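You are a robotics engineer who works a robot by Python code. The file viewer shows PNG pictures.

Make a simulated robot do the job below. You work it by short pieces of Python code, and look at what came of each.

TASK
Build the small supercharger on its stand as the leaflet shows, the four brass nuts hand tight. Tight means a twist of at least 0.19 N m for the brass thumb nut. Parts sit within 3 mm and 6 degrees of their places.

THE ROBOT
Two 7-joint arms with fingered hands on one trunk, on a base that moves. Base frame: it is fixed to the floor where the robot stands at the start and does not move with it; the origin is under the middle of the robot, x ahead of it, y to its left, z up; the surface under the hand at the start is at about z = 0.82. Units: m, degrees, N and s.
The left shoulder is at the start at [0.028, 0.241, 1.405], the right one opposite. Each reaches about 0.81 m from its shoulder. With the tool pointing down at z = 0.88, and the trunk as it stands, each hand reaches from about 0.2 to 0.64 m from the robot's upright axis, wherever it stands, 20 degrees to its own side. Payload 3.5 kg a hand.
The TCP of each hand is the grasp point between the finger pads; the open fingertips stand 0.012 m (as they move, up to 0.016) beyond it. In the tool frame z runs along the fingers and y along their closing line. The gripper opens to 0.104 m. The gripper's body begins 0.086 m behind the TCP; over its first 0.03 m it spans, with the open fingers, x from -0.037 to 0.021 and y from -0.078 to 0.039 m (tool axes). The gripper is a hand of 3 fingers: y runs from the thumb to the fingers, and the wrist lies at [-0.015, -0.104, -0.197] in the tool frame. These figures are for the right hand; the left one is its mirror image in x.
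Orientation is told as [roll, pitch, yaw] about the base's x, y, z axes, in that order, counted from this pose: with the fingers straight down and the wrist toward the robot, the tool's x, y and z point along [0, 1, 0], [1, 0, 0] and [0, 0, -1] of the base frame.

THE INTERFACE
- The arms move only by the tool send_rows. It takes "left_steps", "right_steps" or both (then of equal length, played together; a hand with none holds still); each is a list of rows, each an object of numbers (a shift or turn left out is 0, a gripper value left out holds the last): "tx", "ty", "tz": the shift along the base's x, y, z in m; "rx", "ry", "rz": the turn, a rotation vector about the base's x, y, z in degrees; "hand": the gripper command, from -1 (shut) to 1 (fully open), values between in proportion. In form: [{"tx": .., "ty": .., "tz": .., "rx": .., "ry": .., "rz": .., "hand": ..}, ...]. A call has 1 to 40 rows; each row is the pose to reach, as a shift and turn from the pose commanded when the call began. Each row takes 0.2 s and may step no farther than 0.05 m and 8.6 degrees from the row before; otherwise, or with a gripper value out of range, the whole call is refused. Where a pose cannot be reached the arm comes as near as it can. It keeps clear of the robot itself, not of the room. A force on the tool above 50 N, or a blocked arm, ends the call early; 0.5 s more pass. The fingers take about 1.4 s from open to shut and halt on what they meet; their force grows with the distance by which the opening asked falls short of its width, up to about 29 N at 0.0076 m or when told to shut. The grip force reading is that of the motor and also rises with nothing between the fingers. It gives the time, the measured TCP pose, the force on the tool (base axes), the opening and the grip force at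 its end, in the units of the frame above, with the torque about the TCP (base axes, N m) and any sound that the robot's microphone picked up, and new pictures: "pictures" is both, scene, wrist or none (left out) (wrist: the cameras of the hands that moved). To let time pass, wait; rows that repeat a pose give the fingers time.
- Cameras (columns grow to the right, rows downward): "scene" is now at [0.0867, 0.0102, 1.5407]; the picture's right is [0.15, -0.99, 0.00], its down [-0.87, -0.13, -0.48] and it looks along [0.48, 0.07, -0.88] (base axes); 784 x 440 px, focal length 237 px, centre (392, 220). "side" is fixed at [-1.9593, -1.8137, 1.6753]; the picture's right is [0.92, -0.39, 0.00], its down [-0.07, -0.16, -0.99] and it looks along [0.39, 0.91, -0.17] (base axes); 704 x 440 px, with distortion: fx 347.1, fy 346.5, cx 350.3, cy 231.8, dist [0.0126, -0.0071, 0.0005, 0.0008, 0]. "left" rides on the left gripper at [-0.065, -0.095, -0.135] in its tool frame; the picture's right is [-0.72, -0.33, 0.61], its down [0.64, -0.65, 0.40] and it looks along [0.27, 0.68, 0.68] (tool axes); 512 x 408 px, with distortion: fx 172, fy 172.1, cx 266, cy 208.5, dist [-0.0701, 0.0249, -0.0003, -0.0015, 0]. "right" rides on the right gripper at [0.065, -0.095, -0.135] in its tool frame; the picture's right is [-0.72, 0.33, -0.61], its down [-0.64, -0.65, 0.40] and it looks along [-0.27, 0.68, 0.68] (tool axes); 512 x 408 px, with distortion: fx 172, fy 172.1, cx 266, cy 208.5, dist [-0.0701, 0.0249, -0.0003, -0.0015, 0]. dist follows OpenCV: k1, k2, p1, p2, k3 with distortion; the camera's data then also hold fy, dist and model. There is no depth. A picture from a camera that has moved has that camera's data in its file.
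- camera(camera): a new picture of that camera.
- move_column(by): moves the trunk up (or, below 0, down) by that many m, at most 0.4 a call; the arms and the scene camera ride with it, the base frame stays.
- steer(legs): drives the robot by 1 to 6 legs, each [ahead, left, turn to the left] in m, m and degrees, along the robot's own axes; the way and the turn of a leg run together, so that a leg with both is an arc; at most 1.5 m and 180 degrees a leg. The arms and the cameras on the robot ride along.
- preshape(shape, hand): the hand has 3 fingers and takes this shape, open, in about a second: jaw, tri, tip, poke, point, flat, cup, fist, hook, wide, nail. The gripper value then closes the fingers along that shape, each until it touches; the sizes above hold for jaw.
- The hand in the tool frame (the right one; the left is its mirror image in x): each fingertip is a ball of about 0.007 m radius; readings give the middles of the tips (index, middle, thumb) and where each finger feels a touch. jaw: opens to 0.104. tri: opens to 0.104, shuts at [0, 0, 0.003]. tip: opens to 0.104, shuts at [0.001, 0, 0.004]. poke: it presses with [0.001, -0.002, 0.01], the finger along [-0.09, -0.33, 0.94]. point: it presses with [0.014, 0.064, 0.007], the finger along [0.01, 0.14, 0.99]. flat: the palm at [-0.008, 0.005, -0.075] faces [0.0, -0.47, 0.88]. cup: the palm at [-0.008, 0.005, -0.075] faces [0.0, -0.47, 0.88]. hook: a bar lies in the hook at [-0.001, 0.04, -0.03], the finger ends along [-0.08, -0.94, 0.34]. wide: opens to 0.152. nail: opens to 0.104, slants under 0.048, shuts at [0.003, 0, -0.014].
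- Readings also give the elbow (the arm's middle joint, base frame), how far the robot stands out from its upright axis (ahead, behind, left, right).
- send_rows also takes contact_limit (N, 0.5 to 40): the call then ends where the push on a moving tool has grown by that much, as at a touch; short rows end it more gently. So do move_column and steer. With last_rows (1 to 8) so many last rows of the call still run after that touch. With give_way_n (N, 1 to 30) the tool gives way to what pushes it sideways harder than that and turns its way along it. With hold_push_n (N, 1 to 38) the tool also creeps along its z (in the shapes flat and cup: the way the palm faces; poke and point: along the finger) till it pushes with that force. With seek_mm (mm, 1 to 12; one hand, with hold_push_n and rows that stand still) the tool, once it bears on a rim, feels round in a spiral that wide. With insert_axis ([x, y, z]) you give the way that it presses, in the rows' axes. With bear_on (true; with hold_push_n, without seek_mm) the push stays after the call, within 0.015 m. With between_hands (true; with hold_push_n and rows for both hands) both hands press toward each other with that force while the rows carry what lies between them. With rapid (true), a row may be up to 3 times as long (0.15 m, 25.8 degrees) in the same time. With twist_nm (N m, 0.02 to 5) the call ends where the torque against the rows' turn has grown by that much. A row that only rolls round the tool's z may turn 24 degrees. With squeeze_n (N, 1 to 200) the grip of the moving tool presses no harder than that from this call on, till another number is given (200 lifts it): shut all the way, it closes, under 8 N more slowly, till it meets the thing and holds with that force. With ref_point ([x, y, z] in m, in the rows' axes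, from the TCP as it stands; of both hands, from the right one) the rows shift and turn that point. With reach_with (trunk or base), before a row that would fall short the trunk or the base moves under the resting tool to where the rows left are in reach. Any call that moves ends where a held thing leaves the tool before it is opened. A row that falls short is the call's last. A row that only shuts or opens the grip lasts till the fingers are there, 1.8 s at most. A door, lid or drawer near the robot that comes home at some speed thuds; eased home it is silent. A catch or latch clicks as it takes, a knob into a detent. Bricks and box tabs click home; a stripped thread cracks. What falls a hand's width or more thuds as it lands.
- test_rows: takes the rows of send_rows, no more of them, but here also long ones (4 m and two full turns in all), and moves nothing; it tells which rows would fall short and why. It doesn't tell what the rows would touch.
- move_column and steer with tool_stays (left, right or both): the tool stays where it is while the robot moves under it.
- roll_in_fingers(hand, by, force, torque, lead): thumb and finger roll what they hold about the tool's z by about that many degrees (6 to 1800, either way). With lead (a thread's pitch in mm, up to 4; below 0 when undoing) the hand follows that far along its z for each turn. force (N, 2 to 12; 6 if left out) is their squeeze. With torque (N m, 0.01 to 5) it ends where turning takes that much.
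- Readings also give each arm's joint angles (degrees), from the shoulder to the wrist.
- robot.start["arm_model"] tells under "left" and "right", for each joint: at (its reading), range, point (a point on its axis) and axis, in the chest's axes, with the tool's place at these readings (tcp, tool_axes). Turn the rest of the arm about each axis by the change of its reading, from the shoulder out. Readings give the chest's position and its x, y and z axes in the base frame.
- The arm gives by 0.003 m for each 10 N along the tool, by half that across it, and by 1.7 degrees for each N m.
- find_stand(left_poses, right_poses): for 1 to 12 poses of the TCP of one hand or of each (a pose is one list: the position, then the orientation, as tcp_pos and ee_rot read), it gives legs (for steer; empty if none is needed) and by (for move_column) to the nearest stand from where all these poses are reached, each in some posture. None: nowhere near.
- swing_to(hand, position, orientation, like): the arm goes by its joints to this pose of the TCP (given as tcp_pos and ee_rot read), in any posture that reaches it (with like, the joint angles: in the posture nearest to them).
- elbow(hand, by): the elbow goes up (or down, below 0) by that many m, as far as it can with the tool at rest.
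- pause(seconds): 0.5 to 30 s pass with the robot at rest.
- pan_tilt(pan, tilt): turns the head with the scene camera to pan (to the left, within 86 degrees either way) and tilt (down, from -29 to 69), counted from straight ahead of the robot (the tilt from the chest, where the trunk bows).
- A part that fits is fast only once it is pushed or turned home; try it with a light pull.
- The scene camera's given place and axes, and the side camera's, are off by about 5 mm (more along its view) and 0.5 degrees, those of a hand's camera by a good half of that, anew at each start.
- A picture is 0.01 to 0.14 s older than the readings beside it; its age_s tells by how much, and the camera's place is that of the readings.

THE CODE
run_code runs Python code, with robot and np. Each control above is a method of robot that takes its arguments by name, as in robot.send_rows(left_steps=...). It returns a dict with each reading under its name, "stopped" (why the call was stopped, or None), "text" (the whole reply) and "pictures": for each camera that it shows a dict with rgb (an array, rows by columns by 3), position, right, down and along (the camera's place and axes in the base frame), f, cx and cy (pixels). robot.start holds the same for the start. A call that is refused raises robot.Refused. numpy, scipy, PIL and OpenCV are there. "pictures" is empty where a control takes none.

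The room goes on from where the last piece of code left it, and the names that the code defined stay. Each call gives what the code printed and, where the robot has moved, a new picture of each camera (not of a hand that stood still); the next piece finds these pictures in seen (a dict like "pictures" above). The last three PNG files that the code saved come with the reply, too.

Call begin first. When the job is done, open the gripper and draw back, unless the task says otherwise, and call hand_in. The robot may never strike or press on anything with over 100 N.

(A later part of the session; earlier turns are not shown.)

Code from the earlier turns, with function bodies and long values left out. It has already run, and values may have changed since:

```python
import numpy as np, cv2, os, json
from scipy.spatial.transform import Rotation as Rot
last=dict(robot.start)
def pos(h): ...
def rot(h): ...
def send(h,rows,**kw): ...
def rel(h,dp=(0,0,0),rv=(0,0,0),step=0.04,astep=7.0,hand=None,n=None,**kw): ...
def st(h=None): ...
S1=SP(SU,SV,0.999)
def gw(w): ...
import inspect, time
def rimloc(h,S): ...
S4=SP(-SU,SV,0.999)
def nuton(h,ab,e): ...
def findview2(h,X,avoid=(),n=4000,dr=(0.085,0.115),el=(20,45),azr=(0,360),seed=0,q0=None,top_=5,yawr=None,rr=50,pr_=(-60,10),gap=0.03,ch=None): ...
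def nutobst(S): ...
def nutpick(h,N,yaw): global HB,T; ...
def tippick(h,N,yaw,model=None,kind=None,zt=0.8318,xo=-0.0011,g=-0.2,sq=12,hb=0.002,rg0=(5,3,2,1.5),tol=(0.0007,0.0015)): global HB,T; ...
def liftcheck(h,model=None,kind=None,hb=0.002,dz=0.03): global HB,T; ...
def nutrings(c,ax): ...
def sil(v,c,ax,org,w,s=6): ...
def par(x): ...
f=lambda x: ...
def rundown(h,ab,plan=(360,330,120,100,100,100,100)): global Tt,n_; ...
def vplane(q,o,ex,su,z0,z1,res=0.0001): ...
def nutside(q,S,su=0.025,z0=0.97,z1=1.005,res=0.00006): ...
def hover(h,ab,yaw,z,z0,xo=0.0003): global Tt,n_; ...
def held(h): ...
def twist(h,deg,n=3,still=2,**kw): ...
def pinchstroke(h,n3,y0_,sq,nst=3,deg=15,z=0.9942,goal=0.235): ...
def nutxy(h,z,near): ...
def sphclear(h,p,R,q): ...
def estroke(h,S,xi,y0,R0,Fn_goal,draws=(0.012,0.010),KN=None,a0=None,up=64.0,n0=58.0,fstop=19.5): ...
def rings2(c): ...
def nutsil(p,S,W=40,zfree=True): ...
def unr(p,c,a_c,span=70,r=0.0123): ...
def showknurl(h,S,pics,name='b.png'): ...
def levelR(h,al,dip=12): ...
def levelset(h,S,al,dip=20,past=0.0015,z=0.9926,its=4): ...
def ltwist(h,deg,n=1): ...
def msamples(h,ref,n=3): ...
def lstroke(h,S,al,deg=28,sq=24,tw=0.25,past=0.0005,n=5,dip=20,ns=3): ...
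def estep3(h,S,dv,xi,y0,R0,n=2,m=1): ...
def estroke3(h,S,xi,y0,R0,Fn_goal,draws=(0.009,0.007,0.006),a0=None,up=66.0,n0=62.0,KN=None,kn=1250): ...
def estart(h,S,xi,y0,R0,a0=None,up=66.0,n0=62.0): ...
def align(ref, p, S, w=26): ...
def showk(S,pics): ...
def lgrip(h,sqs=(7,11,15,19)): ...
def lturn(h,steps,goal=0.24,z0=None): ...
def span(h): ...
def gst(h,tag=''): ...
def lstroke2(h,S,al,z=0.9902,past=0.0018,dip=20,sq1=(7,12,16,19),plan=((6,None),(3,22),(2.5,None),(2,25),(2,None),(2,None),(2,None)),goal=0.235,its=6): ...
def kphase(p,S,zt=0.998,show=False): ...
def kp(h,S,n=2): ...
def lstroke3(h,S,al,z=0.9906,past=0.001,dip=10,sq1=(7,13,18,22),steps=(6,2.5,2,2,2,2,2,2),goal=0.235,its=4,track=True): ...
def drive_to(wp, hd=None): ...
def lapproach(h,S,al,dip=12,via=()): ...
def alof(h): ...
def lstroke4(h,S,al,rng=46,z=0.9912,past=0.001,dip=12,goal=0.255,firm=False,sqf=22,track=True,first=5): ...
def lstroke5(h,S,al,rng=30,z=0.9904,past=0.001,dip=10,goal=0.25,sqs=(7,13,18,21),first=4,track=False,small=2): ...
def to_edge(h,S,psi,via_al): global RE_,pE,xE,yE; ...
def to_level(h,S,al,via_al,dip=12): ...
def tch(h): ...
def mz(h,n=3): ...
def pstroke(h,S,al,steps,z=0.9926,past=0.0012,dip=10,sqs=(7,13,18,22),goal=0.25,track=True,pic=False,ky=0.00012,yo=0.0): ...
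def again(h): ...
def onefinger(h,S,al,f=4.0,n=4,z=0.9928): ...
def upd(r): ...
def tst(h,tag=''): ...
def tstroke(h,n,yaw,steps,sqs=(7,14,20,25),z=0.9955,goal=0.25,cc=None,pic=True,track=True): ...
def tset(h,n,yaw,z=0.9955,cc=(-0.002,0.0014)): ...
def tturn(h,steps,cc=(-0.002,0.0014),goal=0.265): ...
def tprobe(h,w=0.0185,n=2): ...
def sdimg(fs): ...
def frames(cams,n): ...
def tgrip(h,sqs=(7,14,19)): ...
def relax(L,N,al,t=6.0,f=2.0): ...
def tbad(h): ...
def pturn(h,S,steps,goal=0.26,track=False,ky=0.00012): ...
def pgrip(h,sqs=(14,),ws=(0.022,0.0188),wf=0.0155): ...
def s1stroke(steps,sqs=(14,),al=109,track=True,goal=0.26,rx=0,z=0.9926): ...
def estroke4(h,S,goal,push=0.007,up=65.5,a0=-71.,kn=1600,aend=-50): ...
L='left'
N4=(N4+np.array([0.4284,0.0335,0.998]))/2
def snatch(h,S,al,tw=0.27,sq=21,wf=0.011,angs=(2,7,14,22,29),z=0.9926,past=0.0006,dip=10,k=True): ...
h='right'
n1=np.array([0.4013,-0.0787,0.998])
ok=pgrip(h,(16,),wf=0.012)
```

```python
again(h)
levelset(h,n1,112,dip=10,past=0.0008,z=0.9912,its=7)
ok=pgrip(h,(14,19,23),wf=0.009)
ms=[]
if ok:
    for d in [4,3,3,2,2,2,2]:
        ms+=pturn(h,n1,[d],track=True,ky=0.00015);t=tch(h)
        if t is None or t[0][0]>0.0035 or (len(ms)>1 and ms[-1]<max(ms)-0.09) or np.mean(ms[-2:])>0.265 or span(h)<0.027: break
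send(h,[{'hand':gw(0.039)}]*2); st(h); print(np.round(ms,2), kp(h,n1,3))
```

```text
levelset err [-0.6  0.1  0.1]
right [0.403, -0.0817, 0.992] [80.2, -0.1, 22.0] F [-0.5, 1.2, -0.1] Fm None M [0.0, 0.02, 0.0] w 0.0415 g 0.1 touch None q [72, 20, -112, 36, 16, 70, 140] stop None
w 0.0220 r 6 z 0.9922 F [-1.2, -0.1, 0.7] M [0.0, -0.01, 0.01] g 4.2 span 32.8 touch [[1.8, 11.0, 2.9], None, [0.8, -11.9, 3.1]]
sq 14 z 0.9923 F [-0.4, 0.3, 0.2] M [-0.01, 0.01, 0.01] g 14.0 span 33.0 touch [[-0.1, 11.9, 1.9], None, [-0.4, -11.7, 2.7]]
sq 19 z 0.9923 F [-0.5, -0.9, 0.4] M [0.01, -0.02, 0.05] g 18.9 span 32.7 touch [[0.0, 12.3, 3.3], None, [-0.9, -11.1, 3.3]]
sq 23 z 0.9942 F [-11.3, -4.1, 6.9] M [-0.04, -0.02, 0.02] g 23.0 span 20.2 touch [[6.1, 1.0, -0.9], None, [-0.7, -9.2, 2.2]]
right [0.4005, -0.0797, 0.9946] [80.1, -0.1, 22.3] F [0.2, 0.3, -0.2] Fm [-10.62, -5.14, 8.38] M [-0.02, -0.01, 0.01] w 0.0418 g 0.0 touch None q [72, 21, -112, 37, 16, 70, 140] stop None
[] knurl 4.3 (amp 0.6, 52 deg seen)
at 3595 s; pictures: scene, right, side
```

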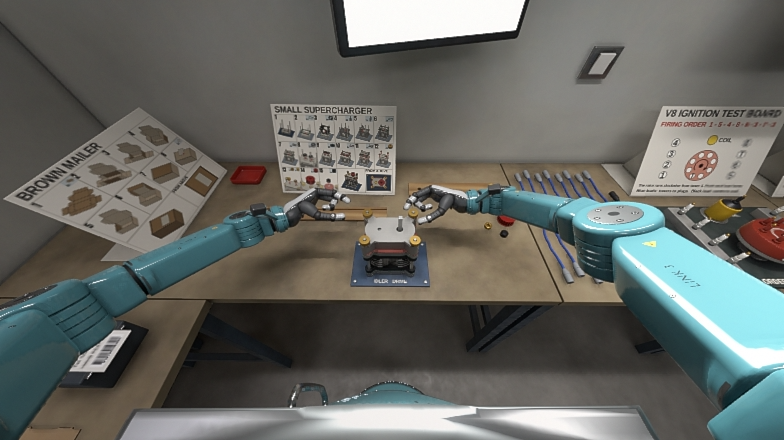

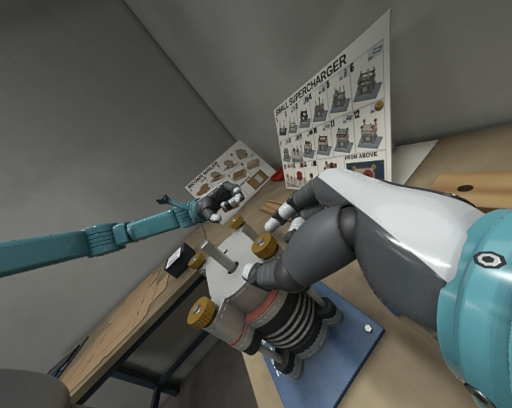

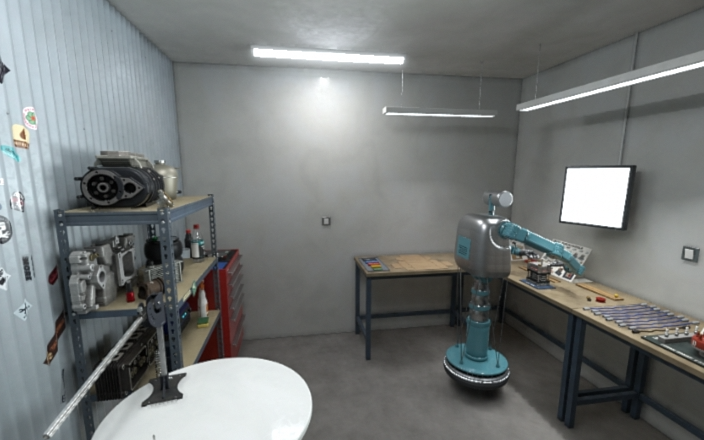

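```python
def pulse_stroke(al,z,steps,sq0=18,sq1=22,lim=0.17):
    again(h)
    levelset(h,n1,al,dip=10,past=0.0006,z=z,its=7)
    ok=pgrip(h,(13,sq0),wf=0.0105);ms=[]
    if ok:
        for d in steps:
            ms+=pturn(h,n1,[d],track=False,ky=0.00015);t=tch(h)
            if t is None or t[0][0]>0.0035 or (len(ms)>1 and ms[-1]<max(ms)-0.09) or span(h)<0.027: break
            if ms[-1]>=lim:
                send(h,[{'hand':gw(0.009),'rz':-1.5}],squeeze_n=sq1);gst(h,'pulse');ms.append(last[h+'_moment'][2])
                t=tch(h)
                if t is not None and t[0][0]<0.003 and ms[-1]>0.15: ms+=pturn(h,n1,[2])
                break
    send(h,[{'hand':gw(0.039)}]*2);st(h);print(np.round(ms,2),kp(h,n1,3),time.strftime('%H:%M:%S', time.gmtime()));return ms
ms=pulse_stroke(110,0.9900,[4,3,3,2,2,2,2,2,2])
```

```text
levelset err [-0.1  0.3  0.7]
right [0.4022, -0.0814, 0.9911] [80.1, 0.0, 20.2] F [0.5, 0.0, -0.3] Fm None M [-0.02, -0.02, -0.03] w 0.0405 g 0.0 touch None q [72, 23, -111, 41, 16, 66, 139] stop None
w 0.0220 r 5 z 0.9910 F [0.3, 0.7, 0.5] M [0.01, 0.02, 0.01] g 0.0 span 41.0 touch []
w 0.0188 r 5 z 0.9910 F [-0.2, 0.5, 0.5] M [0.03, -0.03, 0.0] g 0.2 span 36.8 touch [[0.4, 12.2, 2.8], None, [-0.1, -11.9, 4.3]]
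sq 13 z 0.9911 F [-2.1, 1.1, 0.4] M [-0.01, 0.0, 0.01] g 13.2 span 32.4 touch [[0.1, 11.6, 2.5], None, [0.7, -11.2, 3.0]]
sq 18 z 0.9908 F [-1.4, 2.1, -0.4] M [-0.07, -0.01, 0.02] g 17.9 span 32.3 touch [[1.1, 11.3, 2.4], None, [0.0, -11.5, 3.0]]
al 106.4 Mz 0.140 r 10  z 0.9906 F [-1.7, 2.2, -0.7] M [0.01, 0.02, 0.14] g 18.0 span 32.3 touch [[1.1, 11.4, 3.4], None, [-0.4, -11.0, 3.8]]
[0.14]
al 103.4 Mz 0.190 r 8  z 0.9906 F [-1.1, 2.8, 0.0] M [-0.01, 0.01, 0.19] g 17.1 span 32.3 touch [[1.0, 13.2, 3.0], None, [0.0, -11.5, 3.9]]
[0.19]
pulse z 0.9905 F [-3.3, 1.5, 0.3] M [-0.02, 0.07, 0.21] g 21.5 span 32.9 touch [[2.5, 13.1, 3.1], None, [-0.2, -11.8, 3.6]]
al 100.2 Mz 0.260 r 10  z 0.9907 F [-2.8, 3.2, -0.4] M [-0.08, 0.08, 0.26] g 22.4 span 32.9 touch [[2.0, 13.7, 3.4], None, [0.1, -11.1, 3.9]]
[0.26]
right [0.4031, -0.0839, 0.9909] [80.0, 0.2, 9.7] F [0.1, 0.1, -0.1] Fm [-0.98, 0.52, -0.72] M [0.0, -0.02, -0.01] w 0.042 g 0.1 touch None q [71, 33, -107, 61, 21, 47, 133] stop None
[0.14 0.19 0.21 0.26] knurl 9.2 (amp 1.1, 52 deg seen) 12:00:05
at 3609 s; pictures: scene, right, side
```

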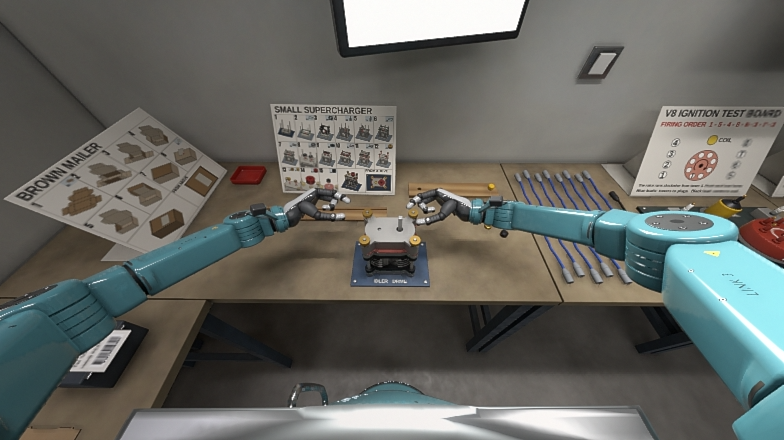

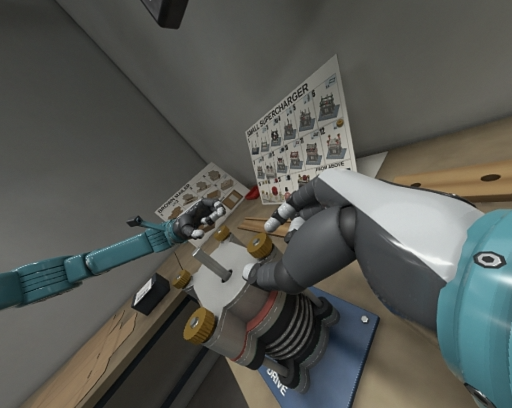

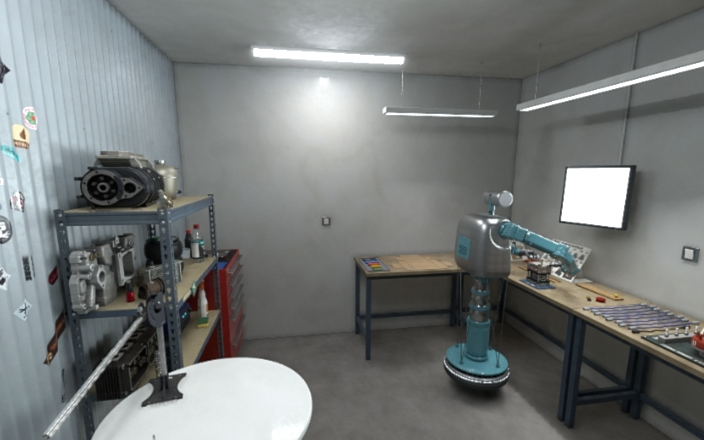

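```python
def pulse_stroke(h,S,al,z,steps,sq0=18,sq1=22,lim=0.17,n=4,goal=0.275):
    again(h)
    levelset(h,S,al,dip=10,past=0.0006,z=z,its=7)
    ok=pgrip(h,(13,sq0),wf=0.0105);ms=[]
    if ok:
        for d in steps:
            ms+=pturn(h,S,[d],track=False,ky=0.00015);t=tch(h)
            if t is None or abs(t[0][0])>0.0035 or (len(ms)>1 and ms[-1]<max(ms)-0.09) or span(h)<0.027: break
            if ms[-1]>=lim:
                send(h,[{'hand':gw(0.009),'rz':-1.5}],squeeze_n=sq1);gst(h,'pulse');ms.append(last[h+'_moment'][2])
                for i in range(n):
                    t=tch(h)
                    if t is None or abs(t[0][0])>0.0032 or ms[-1]<0.15 or np.mean(ms[-2:])>goal: break
                    ms+=pturn(h,S,[2],ky=0.0002)
                break
    send(h,[{'hand':gw(0.039)}]*2);st(h);print(np.round(ms,2),kp(h,S,3),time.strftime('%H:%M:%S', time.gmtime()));return ms
ms=pulse_stroke(h,n1,110,0.9898,[4,3,3,2,2,2,2,2,2],sq1=21)
```

```text
levelset err [-0.1 -0.2  0.2]
right [0.4023, -0.0808, 0.9906] [80.1, 0.1, 20.0] F [-0.3, -0.2, 0.0] Fm None M [-0.02, -0.02, -0.03] w 0.0404 g 0.1 touch None q [72, 23, -111, 42, 16, 65, 139] stop None
w 0.0220 r 5 z 0.9907 F [-0.6, 0.5, -0.2] M [0.01, 0.02, 0.04] g 6.2 span 33.7 touch [[-0.4, 12.2, 2.3], None, [0.0, -11.3, 3.7]]
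sq 13 z 0.9905 F [0.0, -2.0, 2.5] M [0.0, -0.02, 0.02] g 13.0 span 33.6 touch [[-0.1, 12.2, 2.9], None, [-0.5, -11.2, 2.9]]
sq 18 z 0.9904 F [-0.1, -2.9, 0.5] M [0.01, 0.01, 0.04] g 17.9 span 32.0 touch [[0.3, 12.2, 3.2], None, [-0.5, -11.9, 2.5]]
al 105.8 Mz 0.130 r 11  z 0.9894 F [-1.7, -3.4, 2.6] M [-0.01, 0.01, 0.13] g 18.0 span 32.4 touch [[1.6, 12.4, 3.3], None, [1.1, -10.5, 4.1]]
[0.13]
al 103.2 Mz 0.110 r 13  z 0.9905 F [0.4, -1.5, 0.7] M [-0.01, 0.04, 0.11] g 17.9 span 32.3 touch [[1.7, 12.6, 3.2], None, [1.4, -11.3, 2.7]]
[0.11]
al 100.2 Mz 0.170 r 11  z 0.9912 F [2.6, -0.5, 1.0] M [-0.06, 0.05, 0.17] g 18.1 span 33.1 touch [[0.6, 14.1, 4.2], None, [0.3, -9.9, 2.9]]
[0.17]
pulse z 0.9961 F [-9.9, -4.0, 14.0] M [0.02, -0.04, 0.01] g 20.9 span 10.8 touch [[4.0, 4.4, 1.7], None, [-0.8, -4.5, 2.1]]
right [0.3817, -0.0854, 1.0012] [81.5, -0.7, 10.2] F [-31.6, -12.7, 9.4] Fm [-27.09, -11.13, 7.68] M [0.03, -0.06, -0.02] w 0.0344 g 0.1 touch [[-0.002, 0.0179, 0.0029], None, None] q [70, 37, -106, 67, 20, 46, 132] stop None
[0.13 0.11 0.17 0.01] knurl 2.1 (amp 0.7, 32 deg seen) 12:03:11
at 3629 s; pictures: scene, right, left, side
```

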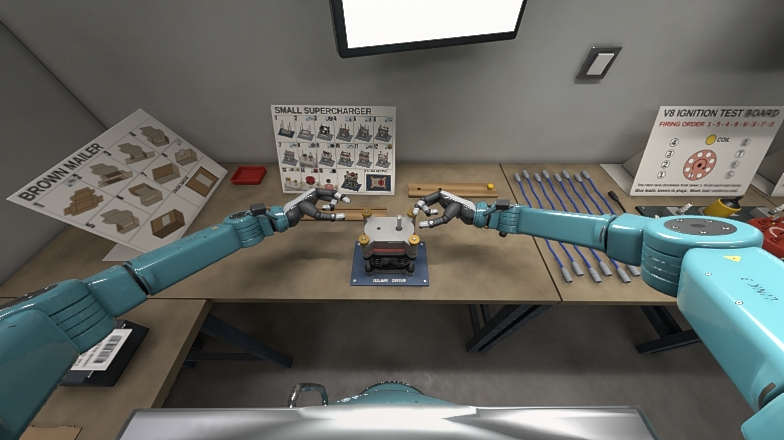

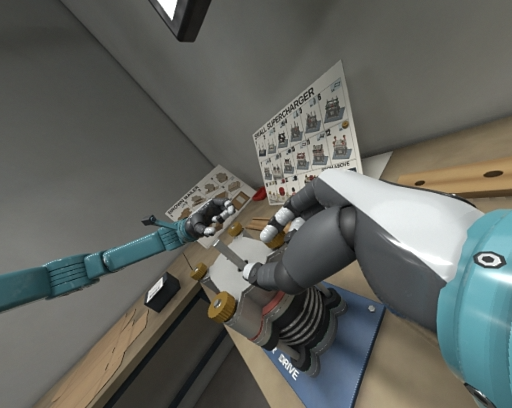

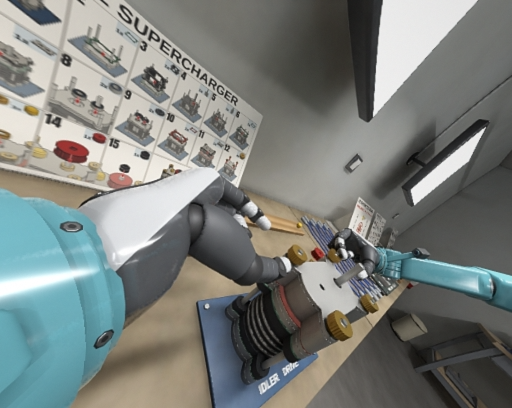

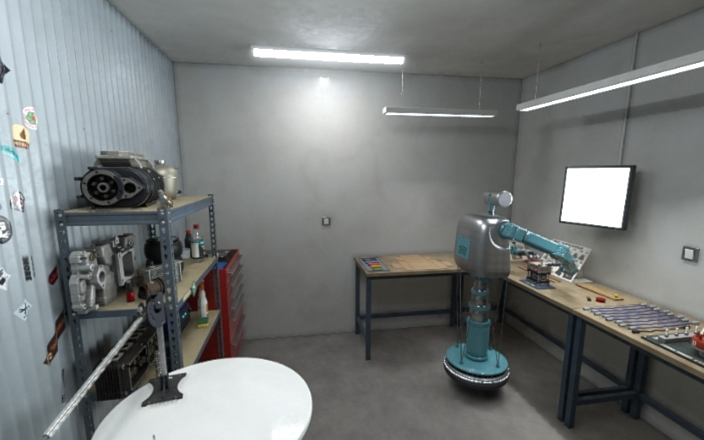

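```python
send(h,[{'tz':0.009,'hand':gw(0.028)},{'tz':0.018},{'tz':0.026}]);st(h)
send(h,[{'hand':gw(0.042)}]*2)
N1_=lapproach(h,S1,100,dip=10);print(N1_)
for al in (100,76):
    levelset(h,n1,al,dip=10,past=0.0006,z=0.9915,its=4);print(al,kp(h,n1,3),kp(h,n1,3))
```

```text
right [0.3996, -0.0808, 1.016] [80.1, -0.1, 8.3] F [-0.5, 0.3, -0.1] Fm None M [0.01, -0.02, 0.01] w 0.0306 g 0.1 touch None q [73, 37, -106, 69, 20, 42, 133] stop None
worst (0.022, 'nuts', 0, array([ 0.404, -0.102,  1.009]))
goto err [-0.0022  0.0001  0.0022] [-0.   0.2 -0.1]
right [0.4115, -0.1223, 0.9986] [80.0, -0.2, 10.1] F [0.1, 0.6, -0.5] Fm None M [0.02, 0.0, -0.01] w 0.0415 g 0.1 touch None q [72, 33, -107, 52, 18, 56, 137] stop None
pos [ 0.401  -0.0788  0.998 ] yaw 90.00 tilt(x,y) 0.00 0.00 uv [58.4 41.9] n [49] mad 0.40 sd [0.27 0.33]
nominal [ 0.4016 -0.0786  0.999 ]
[ 0.401  -0.0788  0.998 ]
levelset err [-0.  -0.2  0.2]
right [0.4016, -0.0811, 0.992] [79.8, 0.4, 10.0] F [-0.2, -0.3, 0.1] Fm None M [-0.02, 0.02, 0.01] w 0.0415 g 0.0 touch None q [71, 33, -106, 62, 19, 47, 134] stop None
100 knurl 6.4 (amp 0.1, 52 deg seen) knurl 5.0 (amp 0.1, 52 deg seen)
levelset err [-1.1 -0.4  0.5]
right [0.4018, -0.081, 0.9911] [79.9, -0.1, -14.2] F [-0.9, -0.1, -0.6] Fm None M [-0.01, -0.01, 0.03] w 0.0415 g 0.1 touch None q [46, 43, -74, 89, 35, 11, 104] stop None
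76 knurl 9.3 (amp 1.4, 52 deg seen) knurl 9.2 (amp 1.4, 52 deg seen)
at 3640 s; pictures: scene, right, left, side, a.png
```

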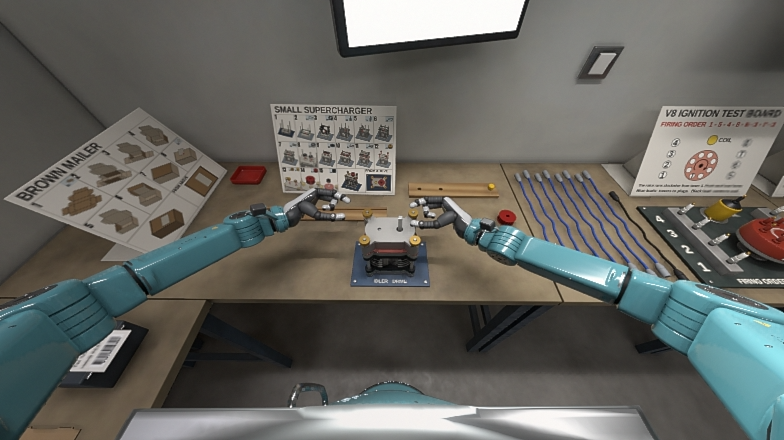

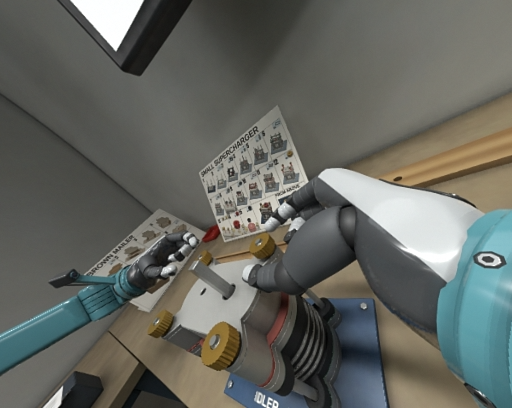

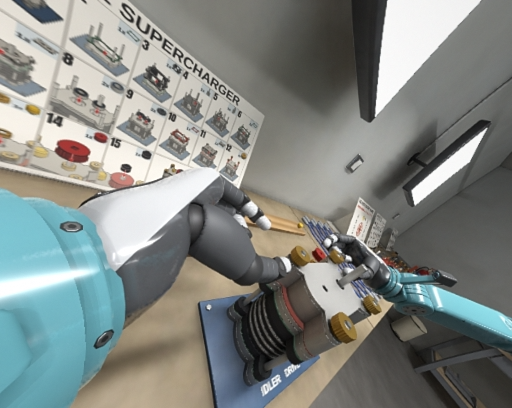

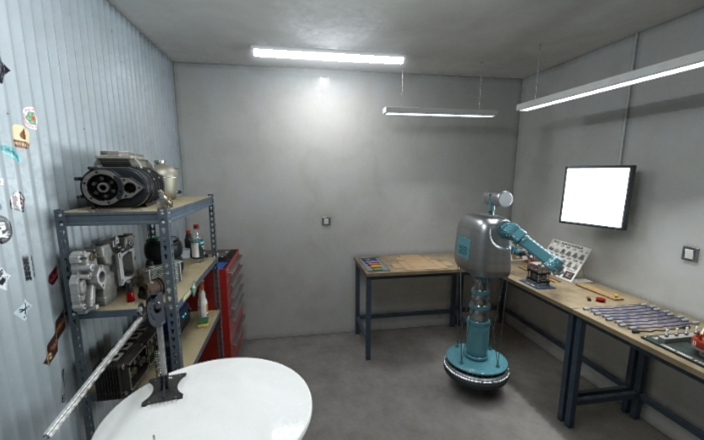

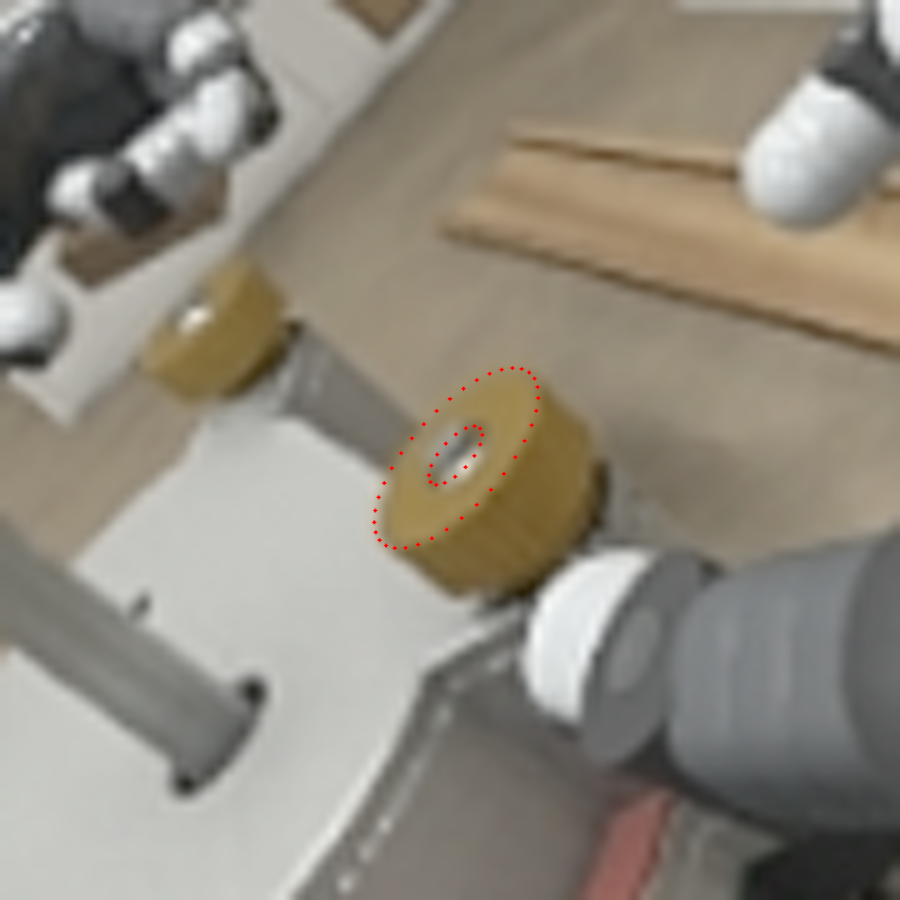

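```python
def release(h):
    if span(h)<0.024:
        send(h,[{'tz':0.010},{'tz':0.02}]);send(h,[{'hand':gw(0.042)}]*2);rel(h,-rot(h)[:,2]*0.03);rel(h,[0,0,-0.02]);print('slipped; lifted off')
    else: send(h,[{'hand':gw(0.039)}]*2)
def pulse2(h,S,al,z,steps,sq0=17,sq1=22,lim=0.15):
    if np.linalg.norm(pos(h)-S)<0.02: again(h)
    levelset(h,S,al,dip=10,past=0.0002,z=z,its=7)
    ok=pgrip(h,(sq0,),wf=0.0115);ms=[]
    if ok:
        for d in steps:
            ms+=pturn(h,S,[d],track=False,ky=0.00015);t=tch(h)
            if t is None or abs(t[0][0])>0.003 or (len(ms)>1 and ms[-1]<max(ms)-0.09) or span(h)<0.027: break
            if ms[-1]>=lim:
                send(h,[{'hand':gw(0.0105),'rz':-2.5},{'rz':-5.}],squeeze_n=sq1,ref_point=[float(a) for a in rot(h)[:,2]*0.003]);gst(h,'pulse');ms.append(last[h+'_moment'][2])
                t=tch(h)
                if t is not None and abs(t[0][0])<0.0025 and ms[-1]>0.17: ms+=pturn(h,S,[3],ky=0.0002)
                break
    release(h);st(h);print(np.round(ms,2),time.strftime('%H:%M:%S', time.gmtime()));return ms
ms=pulse2(h,n1,110,0.9902,[6,3,2,2,2,2])
again(h);levelset(h,n1,76,dip=10,past=0.0006,z=0.9915,its=3);print(kp(h,n1,3),kp(h,n1,3))
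```

```text
levelset err [ 0.1 -0.  -0.4]
right [0.4023, -0.0821, 0.9907] [80.0, 0.2, 19.9] F [0.0, 0.2, -0.8] Fm None M [0.01, -0.05, 0.01] w 0.0397 g 0.0 touch None q [72, 23, -111, 42, 16, 65, 139] stop None
w 0.0220 r 6 z 0.9908 F [1.6, 1.5, -0.5] M [-0.03, -0.02, 0.02] g 5.9 span 33.8 touch [[0.1, 12.5, 1.7], None, [0.6, -10.5, 2.5]]
sq 17 z 0.9909 F [0.3, 0.6, 0.6] M [0.01, 0.01, 0.04] g 16.7 span 31.9 touch [[0.3, 12.2, 3.1], None, [0.2, -10.4, 3.3]]
al 104.3 Mz 0.140 r 10  z 0.9907 F [0.1, -0.1, 1.1] M [0.0, 0.04, 0.14] g 17.3 span 31.5 touch [[0.6, 12.2, 2.7], None, [0.1, -10.4, 2.4]]
[0.14]
al 101.3 Mz 0.210 r 8  z 0.9908 F [-3.8, -0.7, -0.8] M [-0.01, 0.03, 0.21] g 17.2 span 31.5 touch [[0.9, 14.1, 3.1], None, [-0.3, -11.0, 3.9]]
[0.21]
pulse z 0.9905 F [-0.8, -0.4, -3.4] M [-0.05, 0.09, 0.17] g 21.6 span 32.3 touch [[3.3, 12.7, 3.7], None, [0.8, -11.3, 4.4]]
right [0.4018, -0.0831, 0.9926] [79.8, 0.0, 6.1] F [-0.1, -0.1, -0.4] Fm [-0.62, -0.73, -1.08] M [0.01, -0.05, 0.0] w 0.0429 g 0.1 touch None q [70, 36, -104, 67, 22, 41, 130] stop None
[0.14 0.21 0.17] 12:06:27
levelset err [-0.6 -0.3  0.4]
right [0.4009, -0.0812, 0.9927] [80.3, 0.1, -14.1] F [0.2, 0.5, -0.2] Fm None M [-0.02, 0.01, 0.02] w 0.0409 g 0.0 touch None q [47, 44, -76, 89, 36, 12, 103] stop None
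knurl 9.0 (amp 1.3, 52 deg seen) knurl 9.3 (amp 1.4, 52 deg seen)
at 3655 s; pictures: scene, side
```

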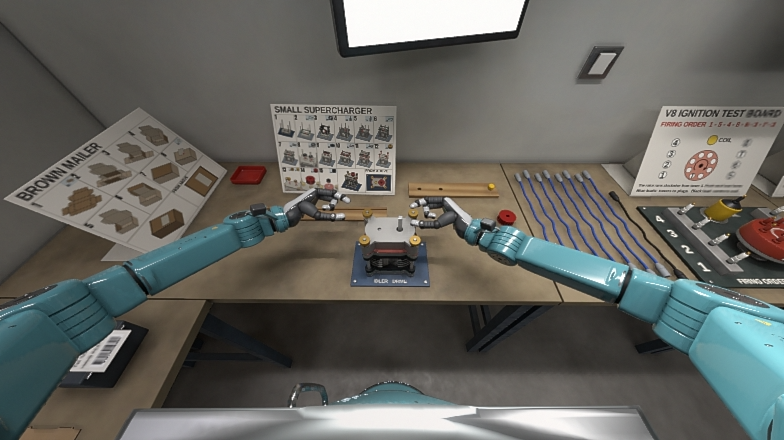

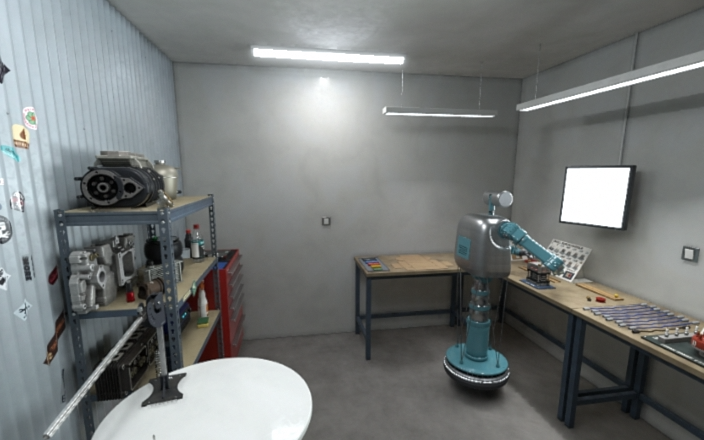

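```python
_levelR=levelR;ROLL=0
def levelR(h,al,dip=12):
    R=_levelR(h,al,dip)
    if ROLL:
        s=1 if h=='right' else -1
        R=R@Rot.from_rotvec([0,0,-s*np.radians(ROLL)]).as_matrix()
    return R
ROLL=5;print(levelR(h,110,10).round(3))
again(h)
levelset(h,n1,111,dip=10,past=0.0004,z=0.9916,its=7)
ok=pgrip(h,(17,21),wf=0.0095);ms=[]
if ok:
    for d in [5,3,2,2,2,2]:
        ms+=pturn(h,n1,[d],track=False,ky=0.00015);t=tch(h)
        if t is None or abs(t[0][0])>0.003 or (len(ms)>1 and ms[-1]<max(ms)-0.09) or span(h)<0.027: break
        if ms[-1]>0.18 and last[h+'_finger_force']<23 and abs(t[0][0])<0.0015:
            send(h,[{'hand':gw(0.008)}],squeeze_n=25);gst(h,'25 N');ms.append(last[h+'_moment'][2]);t=tch(h)
            if t is None or abs(t[0][0])>0.003: break
        if np.mean(ms[-2:])>0.29: break
release(h);st(h);print(np.round(ms,2));ROLL=0
again(h); levelset(h,n1,76,dip=10,past=0.0006,z=0.9915,its=3); print(kp(h,n1,3), kp(h,n1,3))
```

```text
[[-0.141  0.931 -0.337]
 [ 0.133  0.355  0.925]
 [ 0.981  0.086 -0.174]]
levelset err [-0.3 -1.  -0.9]
right [0.4024, -0.0802, 0.9934] [79.8, -5.0, 22.1] F [-0.2, 0.0, 0.5] Fm None M [0.03, 0.0, -0.01] w 0.0377 g 0.0 touch None q [69, 19, -108, 33, 15, 72, 136] stop None
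w 0.0220 r 7 z 0.9935 F [-0.5, -1.3, 0.9] M [0.02, 0.04, 0.0] g 2.3 span 34.5 touch [[0.0, 10.9, 3.2], None, [-0.3, -12.5, 3.1]]
sq 17 z 0.9934 F [0.3, 0.1, 0.0] M [0.0, 0.04, 0.0] g 16.8 span 32.2 touch [[-0.1, 12.4, 2.9], None, [0.5, -11.4, 2.2]]
sq 21 z 0.9933 F [-0.4, -0.3, -0.3] M [-0.03, 0.06, 0.04] g 21.3 span 32.2 touch [[0.2, 12.2, 2.8], None, [0.1, -11.6, 3.5]]
al 106.4 Mz 0.200 r 13  z 0.9928 F [0.3, -1.1, 1.0] M [-0.04, 0.03, 0.2] g 20.8 span 32.7 touch [[0.3, 11.4, 3.6], None, [-0.9, -10.6, 3.2]]
[0.2]
25 N z 0.9925 F [-0.7, -0.3, 2.0] M [-0.03, 0.0, 0.19] g 24.9 span 31.4 touch [[-0.6, 12.6, 2.7], None, [0.0, -10.9, 3.4]]
al 103.6 Mz 0.230 r 13  z 0.9931 F [0.2, 0.8, 3.0] M [-0.02, 0.02, 0.23] g 25.3 span 31.4 touch [[-0.3, 13.1, 3.3], None, [-0.3, -10.5, 2.7]]
[0.23]
al 101.8 Mz 0.300 r 14  z 0.9930 F [-0.5, -0.2, 2.7] M [-0.01, 0.04, 0.3] g 24.5 span 32.3 touch [[0.9, 12.9, 3.6], None, [1.0, -11.1, 3.0]]
[0.3]
al 99.8 Mz 0.330 r 14  z 0.9920 F [-1.1, 0.1, 3.3] M [-0.02, 0.05, 0.33] g 25.4 span 32.8 touch [[0.2, 13.8, 2.8], None, [-1.1, -10.7, 3.2]]
[0.33]
right [0.4012, -0.0801, 0.9926] [79.8, -4.7, 10.0] F [-0.1, 0.3, -1.5] Fm [-0.85, -0.51, 0.99] M [0.01, 0.01, -0.01] w 0.0386 g 0.0 touch None q [70, 32, -106, 60, 23, 49, 126] stop None
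[0.2  0.19 0.23 0.3  0.33]
levelset err [-0.7 -1.5  0. ]
right [0.4007, -0.0795, 0.9924] [80.2, -0.1, -14.2] F [0.1, 0.2, 0.0] Fm None M [0.01, 0.01, 0.02] w 0.0407 g 0.0 touch None q [48, 44, -77, 89, 41, 12, 99] stop None
knurl 9.1 (amp 1.0, 52 deg seen) knurl 9.2 (amp 1.1, 52 deg seen)
at 3677 s; pictures: scene, side
```

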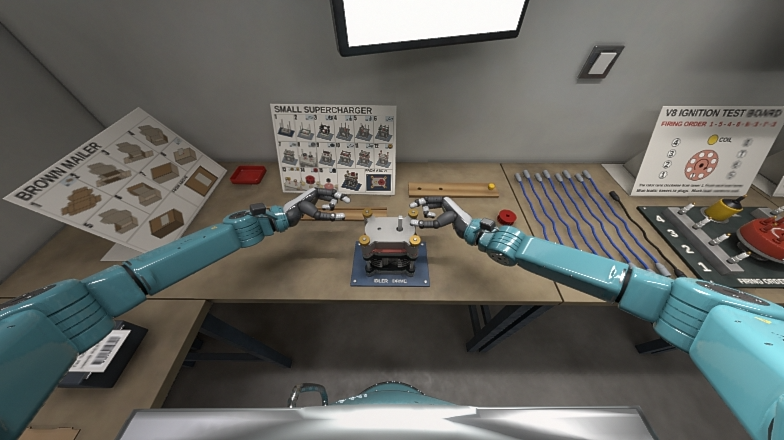

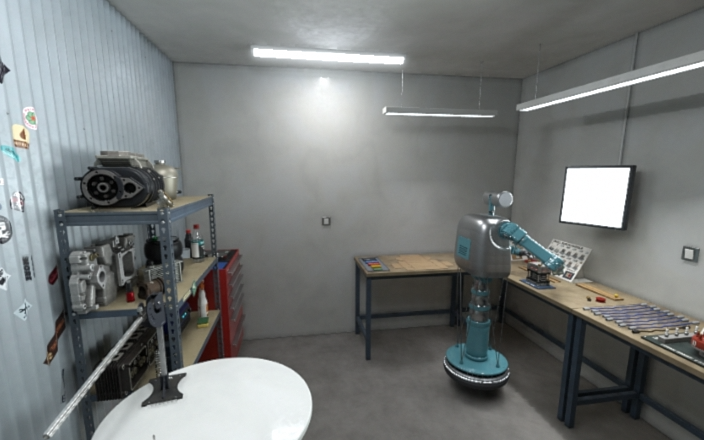

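```python
rel('right',-rot('right')[:,2]*0.06,step=0.02)
def check(h,S,al,steps=(5,4,3,3,3,2,2,2,2,2),z=0.9916,goal=0.265,track=True):
    global ROLL
    ROLL=5
    try:
        levelset(h,S,al,dip=10,past=0.0004,z=z,its=7);k0=kp(h,S,3)
        ok=pgrip(h,(17,21),wf=0.0095);ms=[]
        if ok:
            for d in steps:
                ms+=pturn(h,S,[d],track=track,ky=0.00015);t=tch(h)
                if t is None or abs(t[0][0])>0.003 or (len(ms)>1 and ms[-1]<max(ms)-0.11) or span(h)<0.027: break
                if ms[-1]>0.15 and last[h+'_finger_force']<23 and abs(t[0][0])<0.0015:
                    send(h,[{'hand':gw(0.008)}],squeeze_n=24);gst(h,'24 N');t=tch(h)
                    if t is None or abs(t[0][0])>0.003: break
                if len(ms)>1 and np.mean(ms[-2:])>goal: break
        release(h);st(h);print(np.round(ms,2),k0,'->',kp(h,S,3),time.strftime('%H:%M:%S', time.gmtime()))
    finally: ROLL=0
    return ms
send(L,[{'hand':gw(0.040)}]*2)
N4b=lapproach(L,S4,-110,dip=10);N4=(N4+N4b+np.array([0.4284,0.0335,0.998]))/3;print(N4)
ms=check(L,N4,-110)
```

```text
worst (0.04, 'nuts', 0, array([0.444, 0.076, 1.001]))
goto err [-0.0039 -0.002   0.    ] [ 0.1  0.3 -0.4]
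left [0.4474, 0.0779, 1.0008] [-80.0, -0.3, -19.6] F [0.2, -0.1, 0.0] Fm None M [-0.03, 0.0, 0.03] w 0.0411 g 0.0 touch None q [47, 44, -68, 79, -12, 28, 149] stop None
pos [0.4278 0.0341 0.998 ] yaw 90.00 tilt(x,y) 0.00 0.00 uv [-57.7  41.9] n [48] mad 0.39 sd [0.24 0.36]
nominal [0.4284 0.0343 0.999 ]
[0.428  0.0336 0.998 ]
levelset err [0.6 0.3 0. ]
left [0.4289, 0.0363, 0.9917] [-80.3, -4.9, -20.8] F [1.0, 2.3, 1.3] Fm None M [0.03, 0.06, -0.07] w 0.0416 g 0.1 touch None q [43, 38, -65, 78, -12, 26, 142] stop None
w 0.0220 r 22 z 0.9909 F [0.3, 2.4, 0.3] M [-0.03, 0.0, -0.1] g 2.7 span 32.9 touch []
w 0.0188 r 21 z 0.9916 F [-1.0, 4.1, 0.0] M [-0.01, 0.04, -0.08] g 4.8 span 32.4 touch [[-2.4, 12.9, 4.0], None, None]
left [0.4288, 0.0376, 0.9921] [-80.3, -4.8, -20.9] F [0.2, 1.1, 1.4] Fm [0.18, 2.5, 0.98] M [0.01, 0.02, -0.01] w 0.0405 g 0.1 touch None q [43, 38, -65, 78, -12, 26, 142] stop None
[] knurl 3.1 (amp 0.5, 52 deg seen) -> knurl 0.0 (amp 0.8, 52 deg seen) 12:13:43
at 3689 s; pictures: scene, right, left, side, a.png
```

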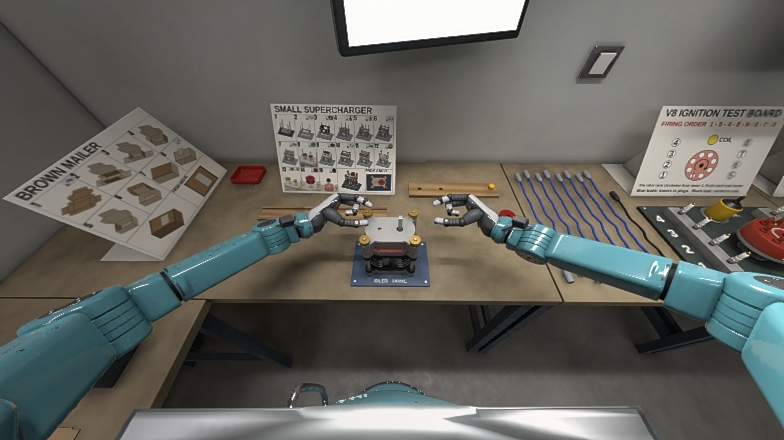

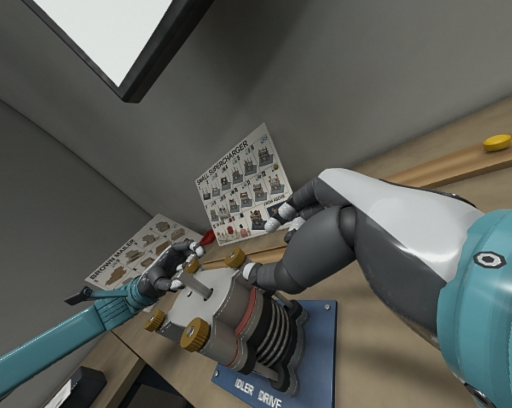

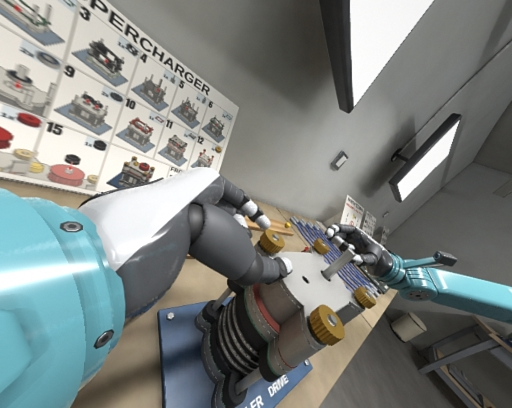

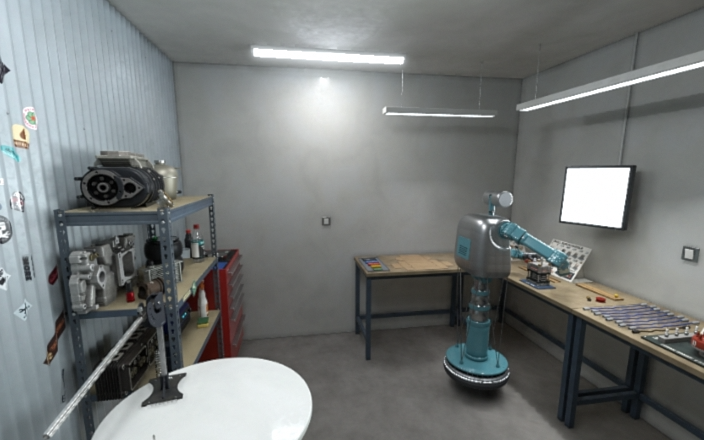

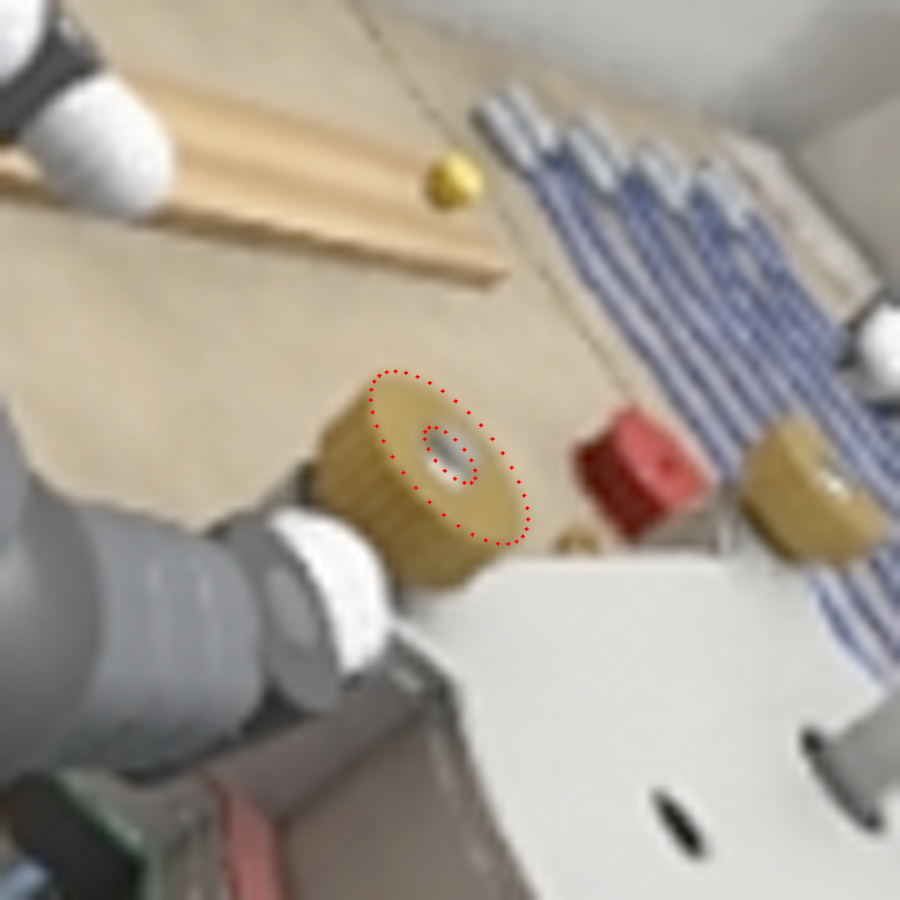

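```python
rel(L,-rot(L)[:,2]*0.008+[0,0,0.003]);send(L,[{'hand':gw(0.045)}]*2);send(L,[{'hand':gw(0.038)}]*2)
ms=check(L,N4,-117,z=0.9930)
```

```text
levelset err [-0.3  0.2  0.5]
left [0.43, 0.0371, 0.9926] [-79.9, -4.7, -28.0] F [-0.8, 0.4, 0.0] Fm None M [0.0, -0.03, -0.04] w 0.0398 g 0.0 touch None q [49, 36, -69, 70, -14, 37, 145] stop None
w 0.0220 r 12 z 0.9928 F [-1.5, 0.4, 0.9] M [-0.03, 0.01, -0.01] g 3.0 span 35.0 touch [[-1.4, 11.9, 4.7], None, [0.4, -12.1, 1.9]]
sq 17 z 0.9927 F [-3.2, 1.0, 1.4] M [0.01, -0.01, 0.05] g 10.6 span 33.2 touch [[-0.6, 11.7, 3.4], None, [0.8, -12.0, 1.5]]
sq 21 z 0.9927 F [-2.1, 0.9, 0.0] M [0.02, 0.0, 0.07] g 20.4 span 30.5 touch [[-1.3, 11.5, 3.8], None, [0.1, -12.1, 1.8]]
al -121.7 Mz 0.200 r 12 knurl 0.5 (amp 1.9, 27 deg seen) z 0.9927 F [-2.3, -0.6, -0.8] M [0.02, 0.06, 0.2] g 21.4 span 31.1 touch [[-2.6, 11.3, 3.5], None, [-0.7, -12.7, 2.3]]
[0.2]
al -125.3 Mz 0.170 r 13 knurl 4.3 (amp 1.8, 25 deg seen) z 0.9930 F [-1.8, -0.1, -1.0] M [0.01, 0.05, 0.17] g 20.9 span 33.1 touch [[-1.6, 10.7, 3.7], None, [-0.5, -13.5, 2.0]]
[0.17]
al -128.4 Mz 0.200 r 13 knurl 7.8 (amp 1.0, 25 deg seen) z 0.9931 F [0.1, -0.9, 0.3] M [0.05, 0.07, 0.2] g 21.4 span 31.7 touch [[-2.4, 12.0, 3.8], None, [-0.8, -13.5, 2.0]]
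[0.2]
al -131.8 Mz 0.180 r 13 knurl 8.9 (amp 1.7, 24 deg seen) z 0.9930 F [-0.8, -2.7, -2.4] M [0.1, 0.06, 0.18] g 20.8 span 31.7 touch [[-1.5, 12.4, 1.5], None, [0.0, -13.6, 2.3]]
[0.18]
al -135.0 Mz 0.060 r 13 knurl 9.1 (amp 1.4, 24 deg seen) z 0.9929 F [-6.1, -2.5, 0.4] M [0.04, 0.06, 0.06] g 21.1 span 32.1 touch [[-2.1, 10.9, 1.2], None, [0.8, -13.2, 0.2]]
[0.06]
left [0.4258, 0.0331, 0.9919] [-80.0, -4.9, -45.9] F [-0.2, -0.1, 0.5] Fm [-0.46, 0.06, -0.04] M [-0.03, 0.01, -0.01] w 0.0419 g 0.0 touch None q [59, 22, -75, 40, -17, 68, 146] stop None
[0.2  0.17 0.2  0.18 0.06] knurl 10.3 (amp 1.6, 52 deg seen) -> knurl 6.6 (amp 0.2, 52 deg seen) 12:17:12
at 3705 s; pictures: scene, left, side
```

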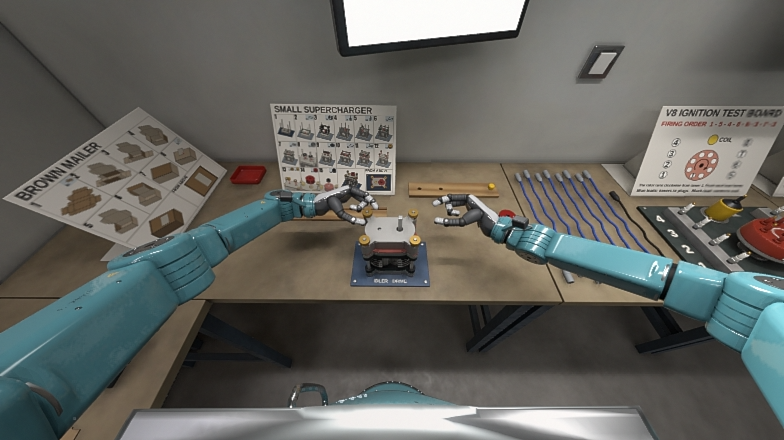

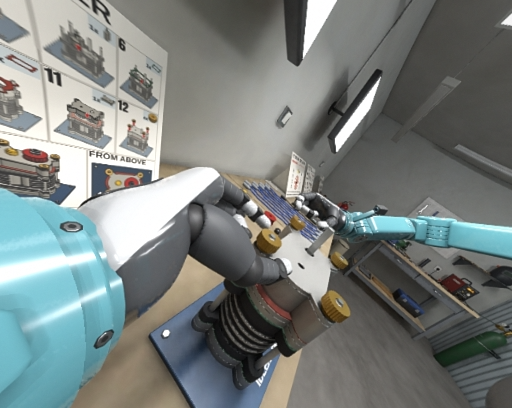

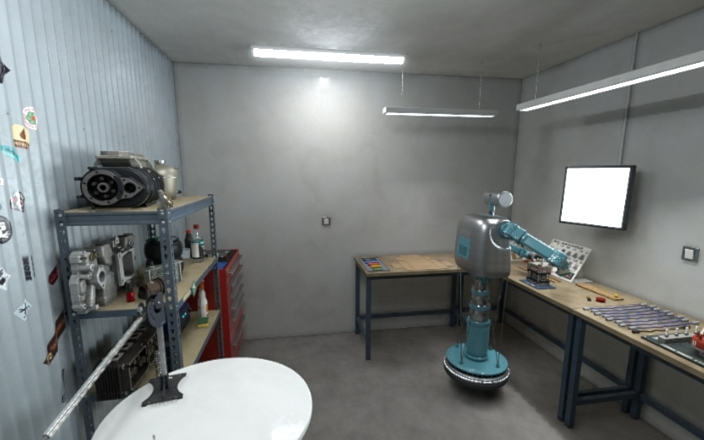

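```python
def check(h,S,al,steps=(5,4,3,3,3,2,2,2,2,2),z=0.9916,goal=0.265,track=True,roll=5,sq=24,past=0.0004,xl=0.0036):
    global ROLL
    ROLL=roll
    try:
        levelset(h,S,al,dip=10,past=past,z=z,its=7);k0=kp(h,S,3)
        ok=pgrip(h,(17,21),wf=0.0085);ms=[]
        if ok:
            for d in steps:
                ms+=pturn(h,S,[d],track=track,ky=0.00015);t=tch(h)
                if t is None or abs(t[0][0])>xl or (len(ms)>1 and ms[-1]<max(ms)-0.11) or span(h)<0.027: break
                if ms[-1]>0.12 and last[h+'_finger_force']<sq-1.5 and abs(t[0][0])<0.0027:
                    send(h,[{'hand':gw(0.007)}],squeeze_n=sq);gst(h,'%d N'%sq);t=tch(h)
                    if t is None or abs(t[0][0])>xl: break
                if len(ms)>1 and np.mean(ms[-2:])>goal: break
        release(h);st(h);print(np.round(ms,2),k0,'->',kp(h,S,3),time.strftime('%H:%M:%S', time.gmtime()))
    finally: ROLL=0
    return ms
again(L)
ms=check(L,N4,-117,steps=(6,4,4,3,3,3,2),z=0.9930,roll=6,past=0.0)
```

```text
levelset err [ 0.1  0.1 -0.2]
left [0.4295, 0.0369, 0.9942] [-80.1, -5.9, -27.9] F [0.1, 0.7, -0.5] Fm None M [0.01, 0.03, -0.02] w 0.0407 g 0.0 touch None q [49, 36, -69, 70, -13, 37, 143] stop None
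w 0.0220 r 7 z 0.9943 F [-0.9, 0.6, -0.1] M [-0.01, 0.04, 0.01] g 4.6 span 34.6 touch [[-1.2, 11.6, 3.3], None, [-0.5, -12.7, 3.2]]
sq 17 z 0.9942 F [-0.6, 0.7, -0.2] M [0.02, 0.01, 0.0] g 17.0 span 33.4 touch [[-0.8, 11.9, 2.8], None, [-0.3, -12.0, 3.1]]
sq 21 z 0.9937 F [-4.8, 4.0, 4.4] M [-0.23, 0.04, -0.07] g 20.5 span 30.8 touch [[-3.5, 11.4, 4.5], None, [-0.3, -11.5, 2.6]]
al -123.7 Mz -0.020 r 13 knurl 6.6 (amp 1.2, 9 deg seen) z 1.0000 F [-13.4, 6.6, 13.3] M [0.0, -0.02, -0.02] g 15.9 span 12.8 touch [[0.7, 2.4, 1.2], None, [3.0, -6.7, 1.4]]
[-0.02]
>>  | stopped in row 2 (left hand): the held thing left the tool; the commanded pose is now the measured one
STOPPED: stopped in row 2 (left hand): the held thing left the tool; the commanded pose is now the measured one
slipped; lifted off
left [0.4422, 0.0603, 0.9857] [-80.5, -6.3, -35.0] F [-0.2, -0.7, -0.7] Fm None M [-0.01, 0.02, 0.02] w 0.0448 g 0.0 touch None q [53, 31, -71, 53, -14, 55, 143] stop None
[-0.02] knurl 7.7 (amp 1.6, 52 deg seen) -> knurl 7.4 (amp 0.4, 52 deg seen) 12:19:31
at 3719 s; pictures: scene, left, side
```

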